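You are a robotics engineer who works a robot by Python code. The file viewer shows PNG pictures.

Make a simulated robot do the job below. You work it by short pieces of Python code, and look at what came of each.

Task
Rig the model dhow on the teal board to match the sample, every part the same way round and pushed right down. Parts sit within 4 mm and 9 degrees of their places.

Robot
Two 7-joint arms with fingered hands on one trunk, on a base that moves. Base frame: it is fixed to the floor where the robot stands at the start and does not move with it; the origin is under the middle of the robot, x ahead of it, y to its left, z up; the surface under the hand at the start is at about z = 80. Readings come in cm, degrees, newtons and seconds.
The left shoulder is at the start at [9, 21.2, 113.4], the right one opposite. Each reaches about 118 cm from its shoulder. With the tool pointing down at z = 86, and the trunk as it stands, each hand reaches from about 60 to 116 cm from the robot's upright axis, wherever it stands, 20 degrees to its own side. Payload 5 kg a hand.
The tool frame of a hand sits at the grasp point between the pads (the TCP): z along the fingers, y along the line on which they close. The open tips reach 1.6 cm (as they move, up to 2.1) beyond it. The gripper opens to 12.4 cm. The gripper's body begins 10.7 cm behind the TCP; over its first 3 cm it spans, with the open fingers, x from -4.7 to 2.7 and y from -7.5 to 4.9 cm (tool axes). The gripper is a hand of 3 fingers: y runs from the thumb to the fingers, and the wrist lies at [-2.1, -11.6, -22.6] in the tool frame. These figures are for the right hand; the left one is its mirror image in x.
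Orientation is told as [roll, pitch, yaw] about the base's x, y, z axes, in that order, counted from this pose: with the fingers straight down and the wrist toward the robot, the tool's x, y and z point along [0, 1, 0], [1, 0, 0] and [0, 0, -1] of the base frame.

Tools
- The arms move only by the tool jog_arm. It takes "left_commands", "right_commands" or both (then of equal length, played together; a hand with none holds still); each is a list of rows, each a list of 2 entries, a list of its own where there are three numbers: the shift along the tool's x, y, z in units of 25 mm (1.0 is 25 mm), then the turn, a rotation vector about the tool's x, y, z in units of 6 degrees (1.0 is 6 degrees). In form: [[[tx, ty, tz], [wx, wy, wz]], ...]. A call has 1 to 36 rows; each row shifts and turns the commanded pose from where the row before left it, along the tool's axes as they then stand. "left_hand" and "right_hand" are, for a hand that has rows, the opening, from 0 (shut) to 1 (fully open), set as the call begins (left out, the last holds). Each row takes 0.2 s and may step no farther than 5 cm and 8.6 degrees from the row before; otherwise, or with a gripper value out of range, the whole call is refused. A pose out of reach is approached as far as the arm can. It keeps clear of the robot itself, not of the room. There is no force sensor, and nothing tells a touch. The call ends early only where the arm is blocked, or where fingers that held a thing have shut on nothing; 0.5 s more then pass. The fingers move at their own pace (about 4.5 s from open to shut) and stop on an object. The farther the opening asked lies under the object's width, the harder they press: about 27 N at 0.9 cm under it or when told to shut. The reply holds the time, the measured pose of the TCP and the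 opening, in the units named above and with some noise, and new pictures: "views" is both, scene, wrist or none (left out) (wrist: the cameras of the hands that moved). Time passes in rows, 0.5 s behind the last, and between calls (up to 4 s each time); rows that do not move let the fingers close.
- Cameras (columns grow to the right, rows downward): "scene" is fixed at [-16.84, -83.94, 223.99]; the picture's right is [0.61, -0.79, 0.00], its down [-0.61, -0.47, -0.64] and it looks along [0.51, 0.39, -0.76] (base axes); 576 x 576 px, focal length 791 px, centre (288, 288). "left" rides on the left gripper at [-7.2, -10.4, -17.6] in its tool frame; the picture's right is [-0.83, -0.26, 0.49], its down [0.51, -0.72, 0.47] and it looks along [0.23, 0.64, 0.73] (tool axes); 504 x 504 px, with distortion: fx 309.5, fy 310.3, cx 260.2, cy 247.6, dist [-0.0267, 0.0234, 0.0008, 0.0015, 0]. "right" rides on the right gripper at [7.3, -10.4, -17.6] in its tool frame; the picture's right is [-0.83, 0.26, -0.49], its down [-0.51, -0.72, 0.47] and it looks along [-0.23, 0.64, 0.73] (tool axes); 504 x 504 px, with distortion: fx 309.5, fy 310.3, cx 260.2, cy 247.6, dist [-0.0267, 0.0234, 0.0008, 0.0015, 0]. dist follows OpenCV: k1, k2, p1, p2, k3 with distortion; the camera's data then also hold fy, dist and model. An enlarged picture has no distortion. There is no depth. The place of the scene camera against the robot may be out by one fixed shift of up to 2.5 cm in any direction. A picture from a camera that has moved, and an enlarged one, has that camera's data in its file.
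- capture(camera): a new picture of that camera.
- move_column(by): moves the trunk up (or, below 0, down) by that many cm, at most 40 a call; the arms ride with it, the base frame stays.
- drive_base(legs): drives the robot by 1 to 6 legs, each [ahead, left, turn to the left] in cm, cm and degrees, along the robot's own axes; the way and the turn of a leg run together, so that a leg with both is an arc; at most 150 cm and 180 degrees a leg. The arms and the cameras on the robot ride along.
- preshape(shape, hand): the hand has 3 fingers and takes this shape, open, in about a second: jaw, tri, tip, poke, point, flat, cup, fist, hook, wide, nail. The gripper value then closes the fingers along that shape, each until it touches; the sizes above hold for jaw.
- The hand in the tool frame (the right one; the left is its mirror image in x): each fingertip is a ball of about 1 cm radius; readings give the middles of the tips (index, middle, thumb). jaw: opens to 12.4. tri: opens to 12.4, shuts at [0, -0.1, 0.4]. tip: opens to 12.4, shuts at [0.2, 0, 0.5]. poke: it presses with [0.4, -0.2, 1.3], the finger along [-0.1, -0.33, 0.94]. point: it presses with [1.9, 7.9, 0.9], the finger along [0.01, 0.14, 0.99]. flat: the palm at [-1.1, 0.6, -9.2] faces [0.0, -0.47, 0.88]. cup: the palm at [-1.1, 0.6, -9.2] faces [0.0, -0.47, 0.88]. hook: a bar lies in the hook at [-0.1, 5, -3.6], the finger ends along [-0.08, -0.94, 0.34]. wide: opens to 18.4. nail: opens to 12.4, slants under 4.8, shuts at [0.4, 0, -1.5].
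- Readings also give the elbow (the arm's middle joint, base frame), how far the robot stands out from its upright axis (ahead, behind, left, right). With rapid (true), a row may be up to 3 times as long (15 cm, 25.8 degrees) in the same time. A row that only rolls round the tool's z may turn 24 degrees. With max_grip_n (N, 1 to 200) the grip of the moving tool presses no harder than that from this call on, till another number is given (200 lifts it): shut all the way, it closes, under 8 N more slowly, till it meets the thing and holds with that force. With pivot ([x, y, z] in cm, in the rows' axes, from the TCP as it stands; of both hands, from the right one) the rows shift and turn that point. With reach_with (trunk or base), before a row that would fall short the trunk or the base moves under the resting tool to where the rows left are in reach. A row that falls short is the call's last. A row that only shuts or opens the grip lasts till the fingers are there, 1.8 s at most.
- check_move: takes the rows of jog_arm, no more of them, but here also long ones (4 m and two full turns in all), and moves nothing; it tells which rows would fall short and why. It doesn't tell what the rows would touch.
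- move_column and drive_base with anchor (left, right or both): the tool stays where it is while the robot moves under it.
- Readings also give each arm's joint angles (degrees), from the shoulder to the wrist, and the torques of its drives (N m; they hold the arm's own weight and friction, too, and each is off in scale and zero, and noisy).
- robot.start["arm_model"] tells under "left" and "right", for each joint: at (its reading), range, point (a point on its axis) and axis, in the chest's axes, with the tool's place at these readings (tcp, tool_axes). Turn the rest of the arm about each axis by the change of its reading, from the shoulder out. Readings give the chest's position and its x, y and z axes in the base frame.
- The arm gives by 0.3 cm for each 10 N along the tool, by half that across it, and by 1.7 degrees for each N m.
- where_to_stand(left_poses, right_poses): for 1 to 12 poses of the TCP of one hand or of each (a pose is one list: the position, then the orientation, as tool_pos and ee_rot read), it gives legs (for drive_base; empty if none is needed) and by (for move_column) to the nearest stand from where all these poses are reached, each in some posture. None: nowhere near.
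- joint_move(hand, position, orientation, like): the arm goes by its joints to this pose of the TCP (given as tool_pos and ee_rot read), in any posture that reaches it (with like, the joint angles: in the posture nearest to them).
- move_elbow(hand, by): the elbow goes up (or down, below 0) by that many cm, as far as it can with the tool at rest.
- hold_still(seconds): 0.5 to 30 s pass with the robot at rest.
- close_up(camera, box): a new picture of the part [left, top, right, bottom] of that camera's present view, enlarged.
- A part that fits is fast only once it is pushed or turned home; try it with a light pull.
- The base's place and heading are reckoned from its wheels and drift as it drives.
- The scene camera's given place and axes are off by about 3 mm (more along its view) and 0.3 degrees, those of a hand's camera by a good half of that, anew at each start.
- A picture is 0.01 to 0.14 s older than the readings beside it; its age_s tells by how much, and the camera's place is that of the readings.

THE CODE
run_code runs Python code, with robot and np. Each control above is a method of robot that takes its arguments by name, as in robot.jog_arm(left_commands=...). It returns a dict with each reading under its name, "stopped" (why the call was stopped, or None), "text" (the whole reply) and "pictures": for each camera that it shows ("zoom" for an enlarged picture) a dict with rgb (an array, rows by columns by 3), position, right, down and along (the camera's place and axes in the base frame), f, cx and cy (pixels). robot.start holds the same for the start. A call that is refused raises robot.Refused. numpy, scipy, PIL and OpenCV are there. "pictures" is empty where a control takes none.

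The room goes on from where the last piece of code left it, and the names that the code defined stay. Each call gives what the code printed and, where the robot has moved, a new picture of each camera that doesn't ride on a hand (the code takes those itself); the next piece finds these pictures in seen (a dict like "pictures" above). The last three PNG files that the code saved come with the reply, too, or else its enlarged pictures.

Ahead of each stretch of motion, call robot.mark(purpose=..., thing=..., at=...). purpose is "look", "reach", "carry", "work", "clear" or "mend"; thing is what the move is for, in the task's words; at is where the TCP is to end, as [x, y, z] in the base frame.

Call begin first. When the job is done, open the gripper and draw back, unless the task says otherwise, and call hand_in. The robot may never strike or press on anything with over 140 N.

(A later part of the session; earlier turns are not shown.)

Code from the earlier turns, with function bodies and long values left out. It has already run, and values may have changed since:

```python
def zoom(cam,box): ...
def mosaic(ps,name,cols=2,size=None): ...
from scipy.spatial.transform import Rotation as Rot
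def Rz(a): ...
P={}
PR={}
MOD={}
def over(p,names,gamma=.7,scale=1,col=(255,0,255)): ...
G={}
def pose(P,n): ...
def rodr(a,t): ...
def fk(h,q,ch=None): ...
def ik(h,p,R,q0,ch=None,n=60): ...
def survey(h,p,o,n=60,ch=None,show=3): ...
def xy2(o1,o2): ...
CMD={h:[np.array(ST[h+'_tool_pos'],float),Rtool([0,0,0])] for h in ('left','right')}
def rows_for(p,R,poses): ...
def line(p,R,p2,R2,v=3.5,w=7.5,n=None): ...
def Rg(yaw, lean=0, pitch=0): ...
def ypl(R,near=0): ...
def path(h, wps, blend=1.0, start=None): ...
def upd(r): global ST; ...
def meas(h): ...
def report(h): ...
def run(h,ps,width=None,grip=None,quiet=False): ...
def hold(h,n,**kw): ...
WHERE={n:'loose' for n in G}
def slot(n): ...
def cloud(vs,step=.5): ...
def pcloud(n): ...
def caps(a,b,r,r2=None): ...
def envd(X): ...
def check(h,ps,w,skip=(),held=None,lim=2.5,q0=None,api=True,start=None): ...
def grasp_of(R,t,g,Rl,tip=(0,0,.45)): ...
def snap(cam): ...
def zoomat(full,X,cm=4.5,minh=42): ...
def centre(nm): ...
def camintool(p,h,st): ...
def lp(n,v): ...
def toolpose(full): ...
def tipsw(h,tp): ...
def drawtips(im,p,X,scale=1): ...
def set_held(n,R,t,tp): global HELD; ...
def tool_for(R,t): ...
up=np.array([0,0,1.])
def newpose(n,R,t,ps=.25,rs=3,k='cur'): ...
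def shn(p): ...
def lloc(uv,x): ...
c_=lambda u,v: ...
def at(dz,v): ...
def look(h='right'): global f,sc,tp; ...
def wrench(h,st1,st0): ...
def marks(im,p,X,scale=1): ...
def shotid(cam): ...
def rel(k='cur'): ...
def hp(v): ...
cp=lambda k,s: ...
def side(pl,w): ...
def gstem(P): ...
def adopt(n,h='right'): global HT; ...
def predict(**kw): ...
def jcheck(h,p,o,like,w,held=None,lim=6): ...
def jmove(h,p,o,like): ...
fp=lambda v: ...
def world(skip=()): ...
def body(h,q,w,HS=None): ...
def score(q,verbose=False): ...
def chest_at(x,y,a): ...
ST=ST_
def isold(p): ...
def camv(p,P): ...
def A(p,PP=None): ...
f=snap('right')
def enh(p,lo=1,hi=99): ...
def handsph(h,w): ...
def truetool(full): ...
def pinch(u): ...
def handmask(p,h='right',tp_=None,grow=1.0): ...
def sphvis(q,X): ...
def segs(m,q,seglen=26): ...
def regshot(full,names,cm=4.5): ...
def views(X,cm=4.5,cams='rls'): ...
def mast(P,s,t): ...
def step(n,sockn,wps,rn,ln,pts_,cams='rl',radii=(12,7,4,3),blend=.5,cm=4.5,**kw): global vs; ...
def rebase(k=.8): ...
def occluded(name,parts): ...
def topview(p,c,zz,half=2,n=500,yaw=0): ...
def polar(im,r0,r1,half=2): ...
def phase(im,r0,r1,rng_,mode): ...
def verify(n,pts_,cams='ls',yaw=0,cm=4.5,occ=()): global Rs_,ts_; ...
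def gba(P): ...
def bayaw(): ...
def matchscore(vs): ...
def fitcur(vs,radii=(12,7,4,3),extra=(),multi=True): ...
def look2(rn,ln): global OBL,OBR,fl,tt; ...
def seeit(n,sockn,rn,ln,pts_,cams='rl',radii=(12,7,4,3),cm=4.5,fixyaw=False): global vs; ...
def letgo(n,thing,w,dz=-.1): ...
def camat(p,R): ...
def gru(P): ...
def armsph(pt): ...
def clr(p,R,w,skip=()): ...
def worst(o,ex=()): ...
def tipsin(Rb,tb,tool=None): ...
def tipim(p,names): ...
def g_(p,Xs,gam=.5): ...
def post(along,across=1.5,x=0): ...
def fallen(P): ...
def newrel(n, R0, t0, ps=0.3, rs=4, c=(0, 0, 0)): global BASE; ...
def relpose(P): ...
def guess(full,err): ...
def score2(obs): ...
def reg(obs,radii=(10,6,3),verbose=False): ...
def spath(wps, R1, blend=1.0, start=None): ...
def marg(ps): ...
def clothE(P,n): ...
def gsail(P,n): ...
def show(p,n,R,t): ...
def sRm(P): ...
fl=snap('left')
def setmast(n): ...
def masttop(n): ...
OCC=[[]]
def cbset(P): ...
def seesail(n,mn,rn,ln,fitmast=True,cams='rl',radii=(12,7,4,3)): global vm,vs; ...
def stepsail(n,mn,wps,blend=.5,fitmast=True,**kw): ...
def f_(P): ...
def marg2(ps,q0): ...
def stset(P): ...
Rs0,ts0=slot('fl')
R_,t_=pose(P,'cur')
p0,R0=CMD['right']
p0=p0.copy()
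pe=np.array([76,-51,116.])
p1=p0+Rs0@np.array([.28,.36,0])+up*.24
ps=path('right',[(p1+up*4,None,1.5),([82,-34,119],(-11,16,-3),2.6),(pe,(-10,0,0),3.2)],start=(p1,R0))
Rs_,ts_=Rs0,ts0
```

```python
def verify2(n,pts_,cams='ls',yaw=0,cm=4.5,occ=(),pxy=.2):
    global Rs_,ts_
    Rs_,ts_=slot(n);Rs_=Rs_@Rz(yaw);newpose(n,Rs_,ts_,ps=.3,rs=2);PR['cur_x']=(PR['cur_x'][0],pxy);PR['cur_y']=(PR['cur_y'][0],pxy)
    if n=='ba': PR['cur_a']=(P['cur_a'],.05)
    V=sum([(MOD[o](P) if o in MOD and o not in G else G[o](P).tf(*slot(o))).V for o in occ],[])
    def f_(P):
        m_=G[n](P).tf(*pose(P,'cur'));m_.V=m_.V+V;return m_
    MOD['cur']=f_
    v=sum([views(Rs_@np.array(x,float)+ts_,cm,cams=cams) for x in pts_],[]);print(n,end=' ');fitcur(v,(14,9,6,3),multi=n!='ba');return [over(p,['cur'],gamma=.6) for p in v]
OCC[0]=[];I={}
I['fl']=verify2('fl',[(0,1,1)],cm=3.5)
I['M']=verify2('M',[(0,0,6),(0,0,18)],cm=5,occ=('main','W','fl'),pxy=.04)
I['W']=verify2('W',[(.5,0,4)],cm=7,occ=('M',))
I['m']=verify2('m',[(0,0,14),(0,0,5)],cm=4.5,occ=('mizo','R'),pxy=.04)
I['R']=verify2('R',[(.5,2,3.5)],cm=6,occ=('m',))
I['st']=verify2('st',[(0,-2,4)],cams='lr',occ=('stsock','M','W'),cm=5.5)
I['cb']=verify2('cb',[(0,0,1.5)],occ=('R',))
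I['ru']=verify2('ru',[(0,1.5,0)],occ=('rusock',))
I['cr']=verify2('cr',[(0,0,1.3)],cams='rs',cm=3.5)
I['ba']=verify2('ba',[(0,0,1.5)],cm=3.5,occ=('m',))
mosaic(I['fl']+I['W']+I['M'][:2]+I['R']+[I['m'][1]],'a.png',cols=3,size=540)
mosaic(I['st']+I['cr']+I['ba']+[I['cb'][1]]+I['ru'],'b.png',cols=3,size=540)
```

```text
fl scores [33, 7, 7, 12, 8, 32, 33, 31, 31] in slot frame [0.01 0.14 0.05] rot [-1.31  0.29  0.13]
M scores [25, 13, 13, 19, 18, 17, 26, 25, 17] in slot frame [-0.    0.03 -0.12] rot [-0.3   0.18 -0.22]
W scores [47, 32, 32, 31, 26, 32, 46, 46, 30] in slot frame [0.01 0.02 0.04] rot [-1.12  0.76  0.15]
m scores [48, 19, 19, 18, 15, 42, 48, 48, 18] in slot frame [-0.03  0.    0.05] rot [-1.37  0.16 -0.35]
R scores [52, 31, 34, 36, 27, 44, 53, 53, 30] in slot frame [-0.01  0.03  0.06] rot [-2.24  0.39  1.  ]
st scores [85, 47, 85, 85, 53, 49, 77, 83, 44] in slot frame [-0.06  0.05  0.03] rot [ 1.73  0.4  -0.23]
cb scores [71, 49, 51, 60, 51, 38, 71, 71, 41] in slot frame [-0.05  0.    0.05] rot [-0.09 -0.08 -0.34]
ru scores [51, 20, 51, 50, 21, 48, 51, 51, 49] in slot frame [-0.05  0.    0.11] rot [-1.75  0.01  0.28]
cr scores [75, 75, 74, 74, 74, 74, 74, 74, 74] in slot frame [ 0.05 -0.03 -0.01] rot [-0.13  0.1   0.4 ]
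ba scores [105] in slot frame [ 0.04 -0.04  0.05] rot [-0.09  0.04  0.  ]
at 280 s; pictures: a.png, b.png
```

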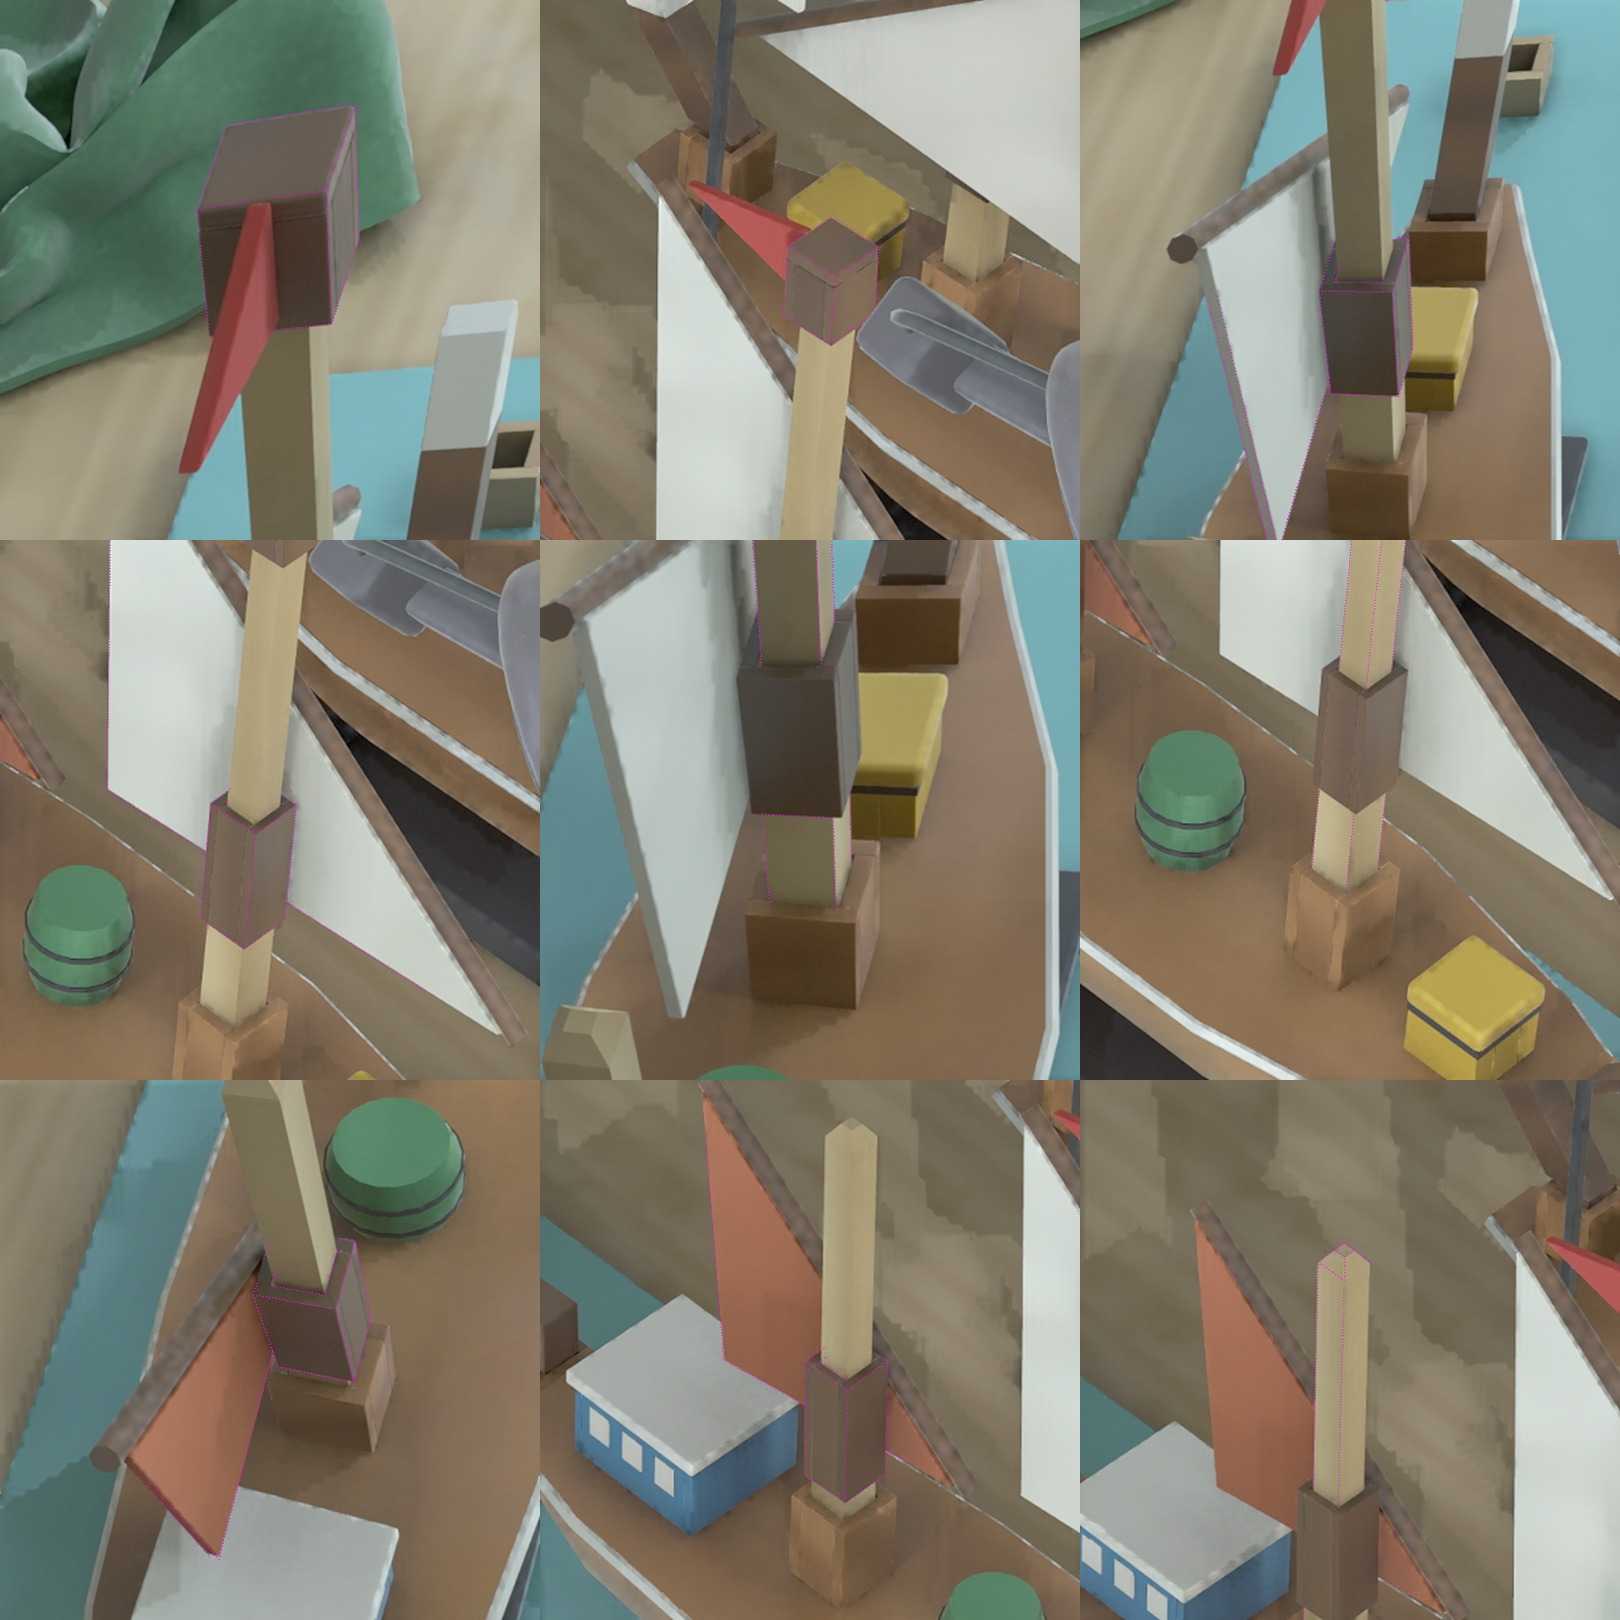

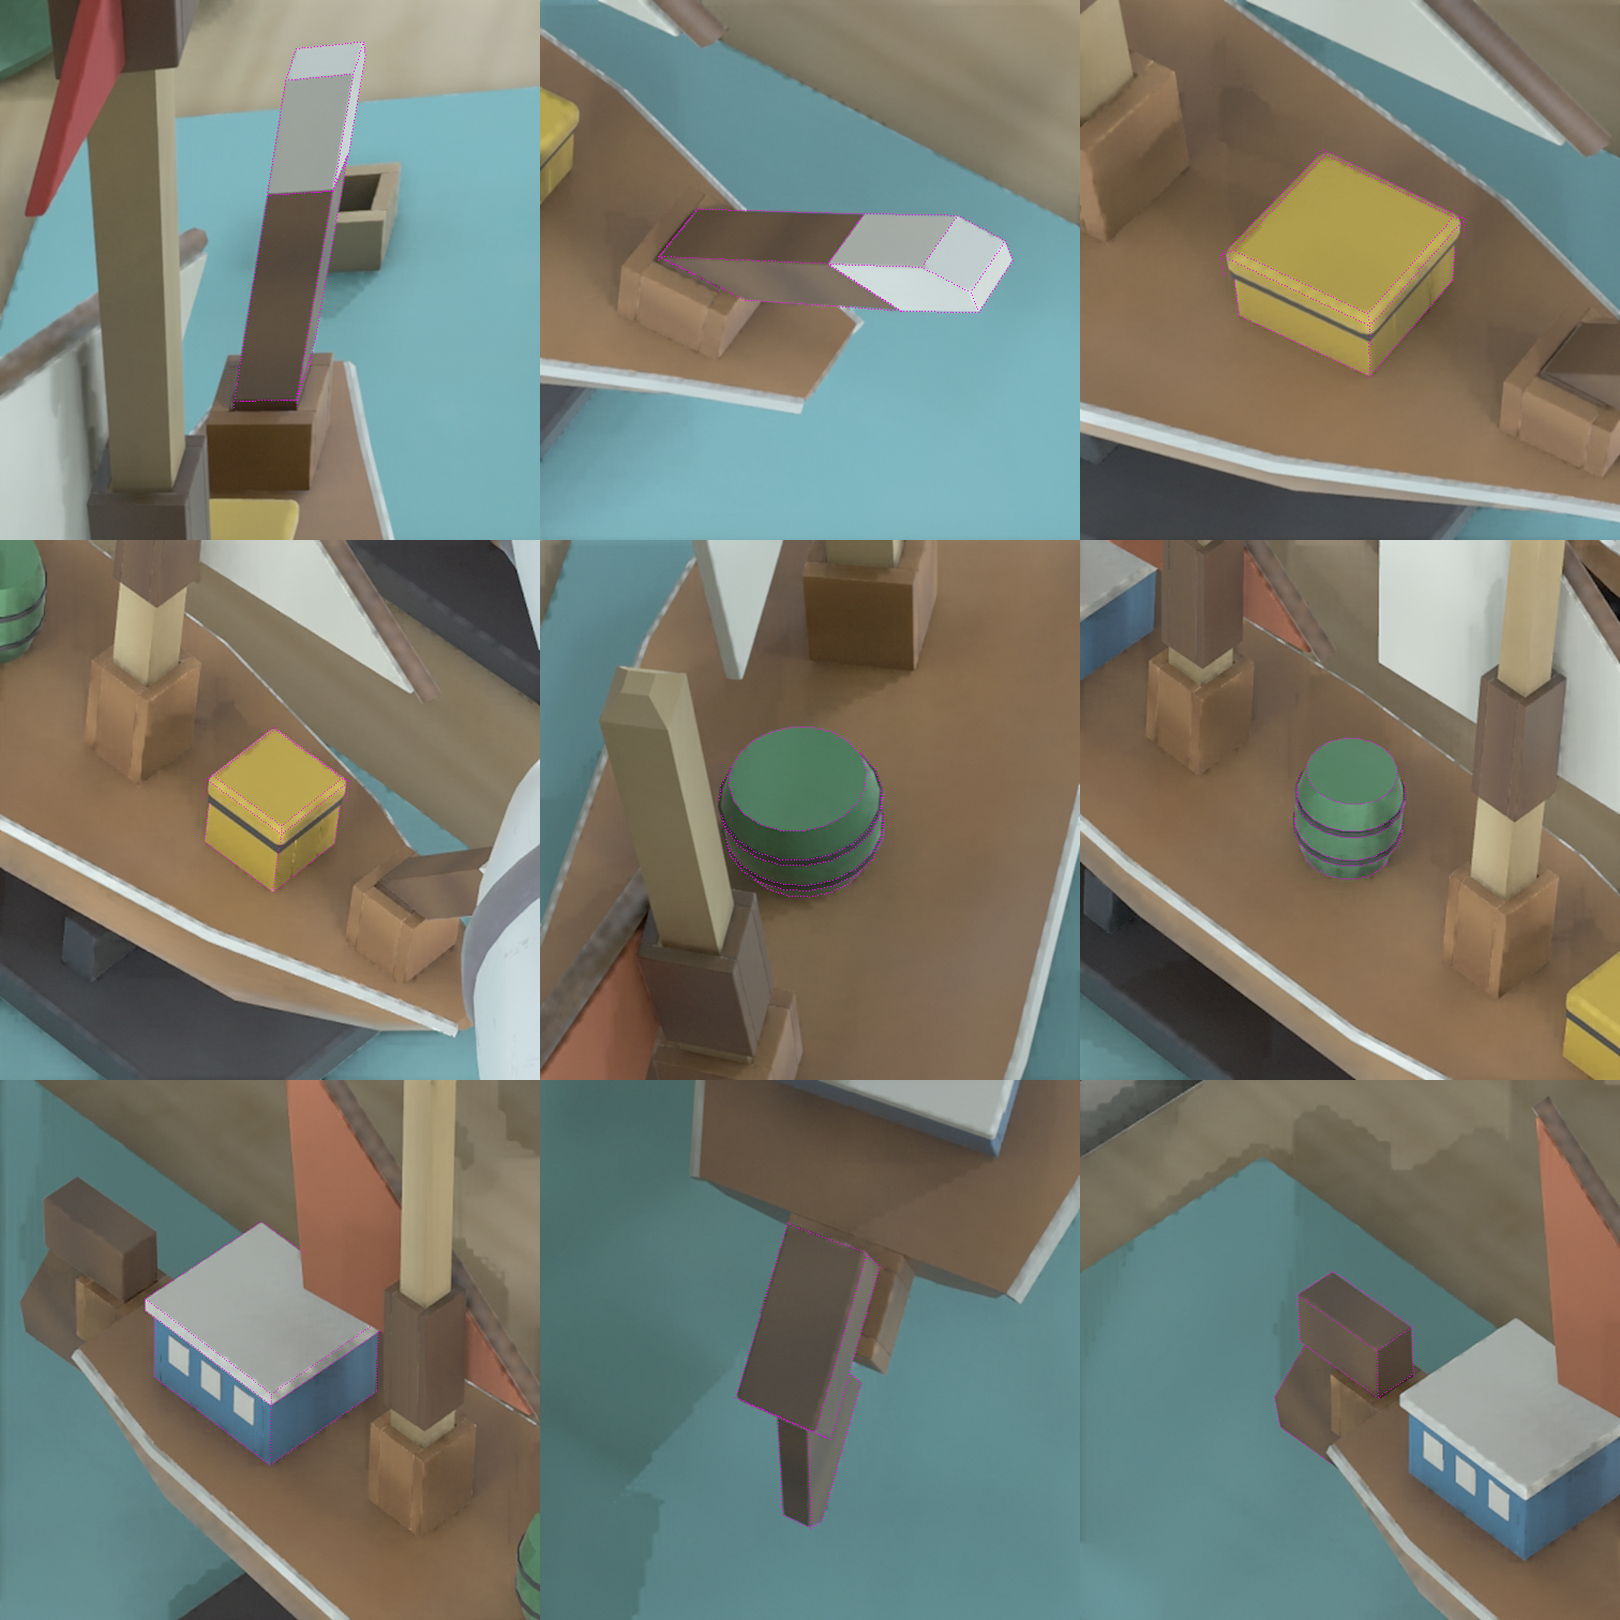

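```python
sc=snap('scene');fl=snap('left')
verify2('fl',[(0,1,1)],cm=3.5);verify2('R',[(.5,2,3.5)],cm=6,occ=('m',))
mosaic([over(zoom('scene',[255,120,465,330]),[],gamma=.7),over(zoom('left',[150,50,504,404]),[],gamma=.7)],'a.png',cols=2,size=800)
print(ST['right_width'],ST['left_width'])
```

```text
fl scores [31, 8, 10, 12, 8, 30, 32, 32, 31] in slot frame [0.02 0.07 0.04] rot [-3.73  0.04  0.02]
R scores [53, 30, 32, 37, 26, 43, 53, 53, 31] in slot frame [-0.01  0.03  0.07] rot [-2.22  0.4   1.  ]
11.1 12.4
at 284 s; pictures: a.png
```

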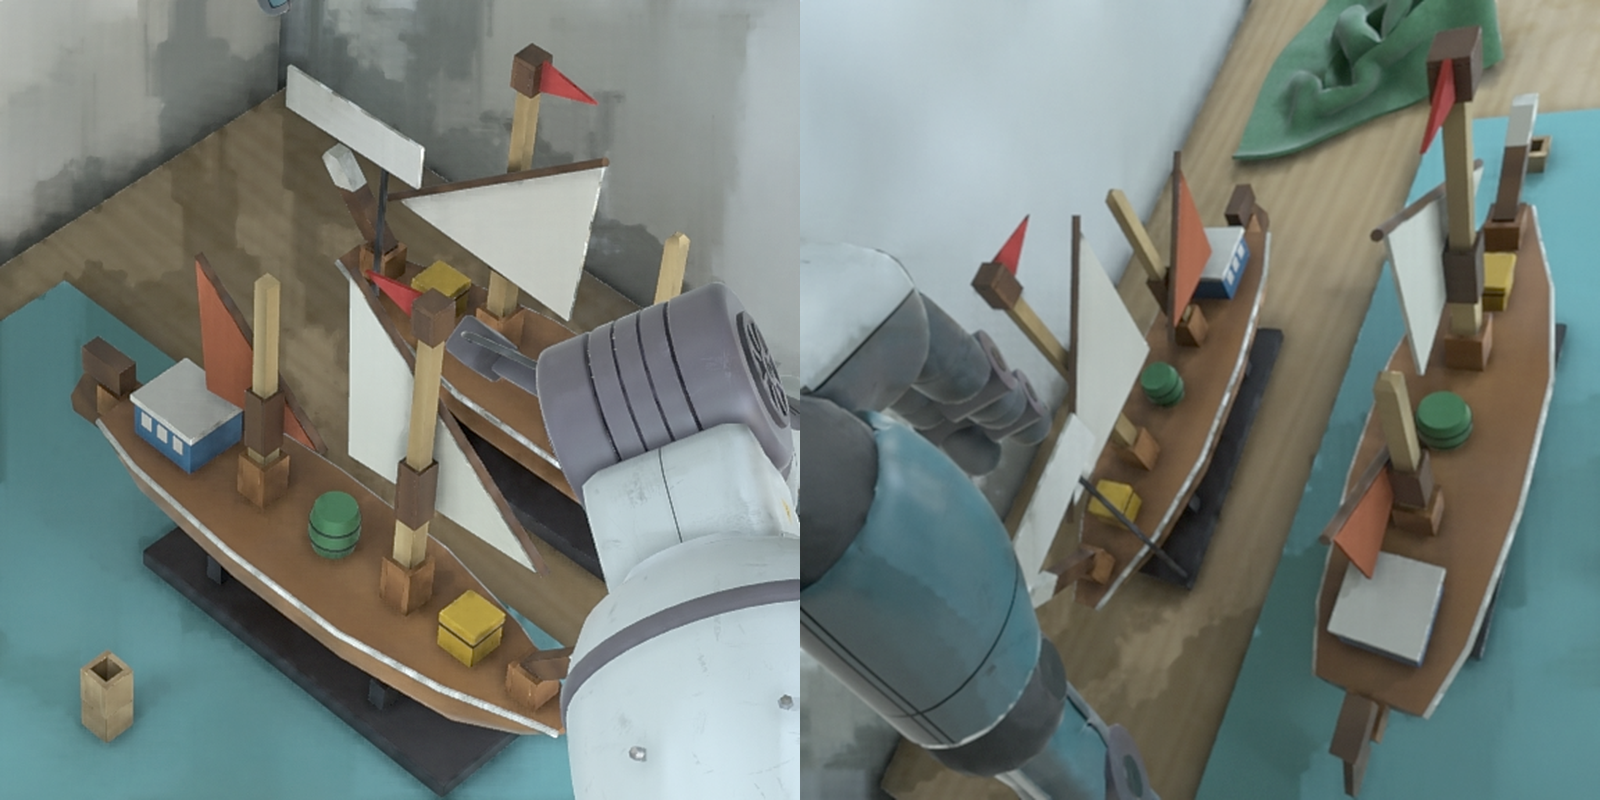

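```python
Rq,tq=slot('fl');X=Rq@np.array([0,2,1.])+tq
for k in range(3):
    sc=snap('scene');fl=snap('left');verify2('fl',[(0,1,1)],cm=3.5)
    p=zoomat(fl,X,4);a=p['rgb'].astype(int);mk=(a[...,0]>a[...,1]*2.6)&(a[...,0]>45);ys,xs=np.nonzero(mk);print('   flag tip row',np.percentile(ys,99.8),'px per cm',round(A(p)['f']/np.dot(X-A(p)['position'],A(p)['along']),1))
```

```text
fl scores [32, 8, 10, 11, 9, 32, 32, 30, 32] in slot frame [0.01 0.13 0.05] rot [-1.25  0.24  0.04]
   flag tip row 385.0 px per cm 63.2
fl scores [33, 8, 10, 11, 9, 33, 33, 30, 32] in slot frame [0.01 0.14 0.05] rot [-1.39  0.3   0.07]
   flag tip row 385.0 px per cm 63.2
fl scores [31, 7, 10, 11, 9, 31, 31, 30, 32] in slot frame [0.02 0.13 0.04] rot [-1.38  0.18  0.02]
   flag tip row 384.22199999999975 px per cm 63.2
at 287 s; pictures: 1400_zoom.png, 1401_zoom.png, 1402_zoom.png
```

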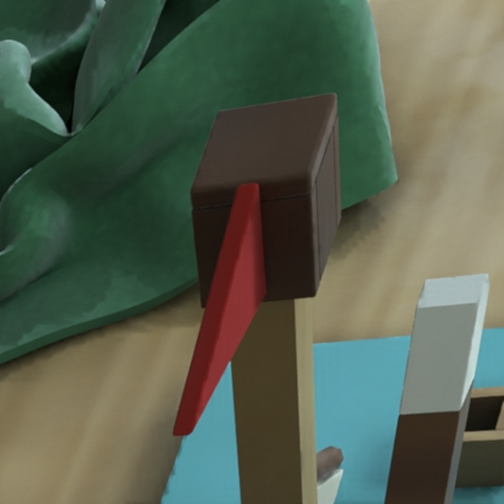

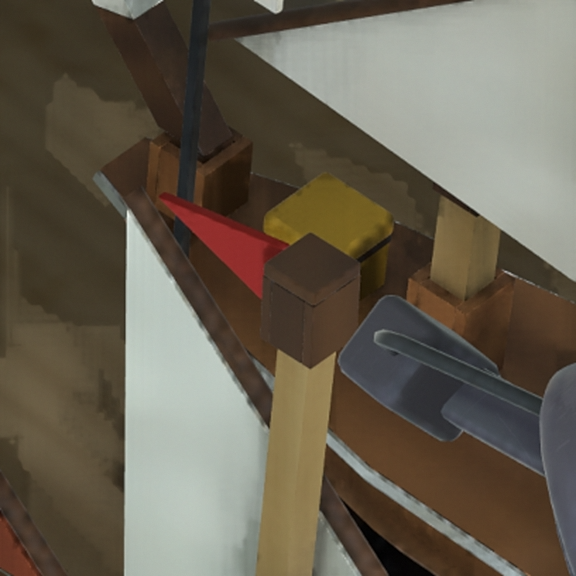

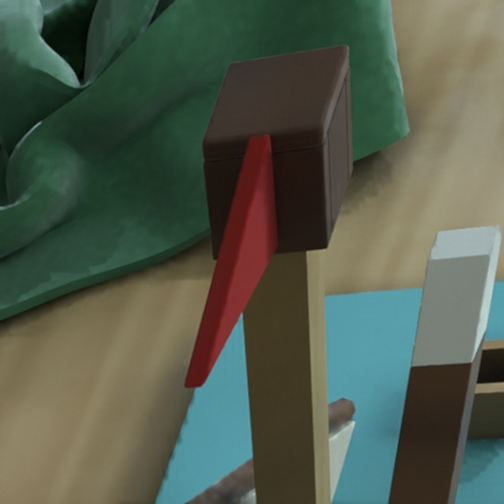

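Request:
hand_in()

```text
Handed in.
```

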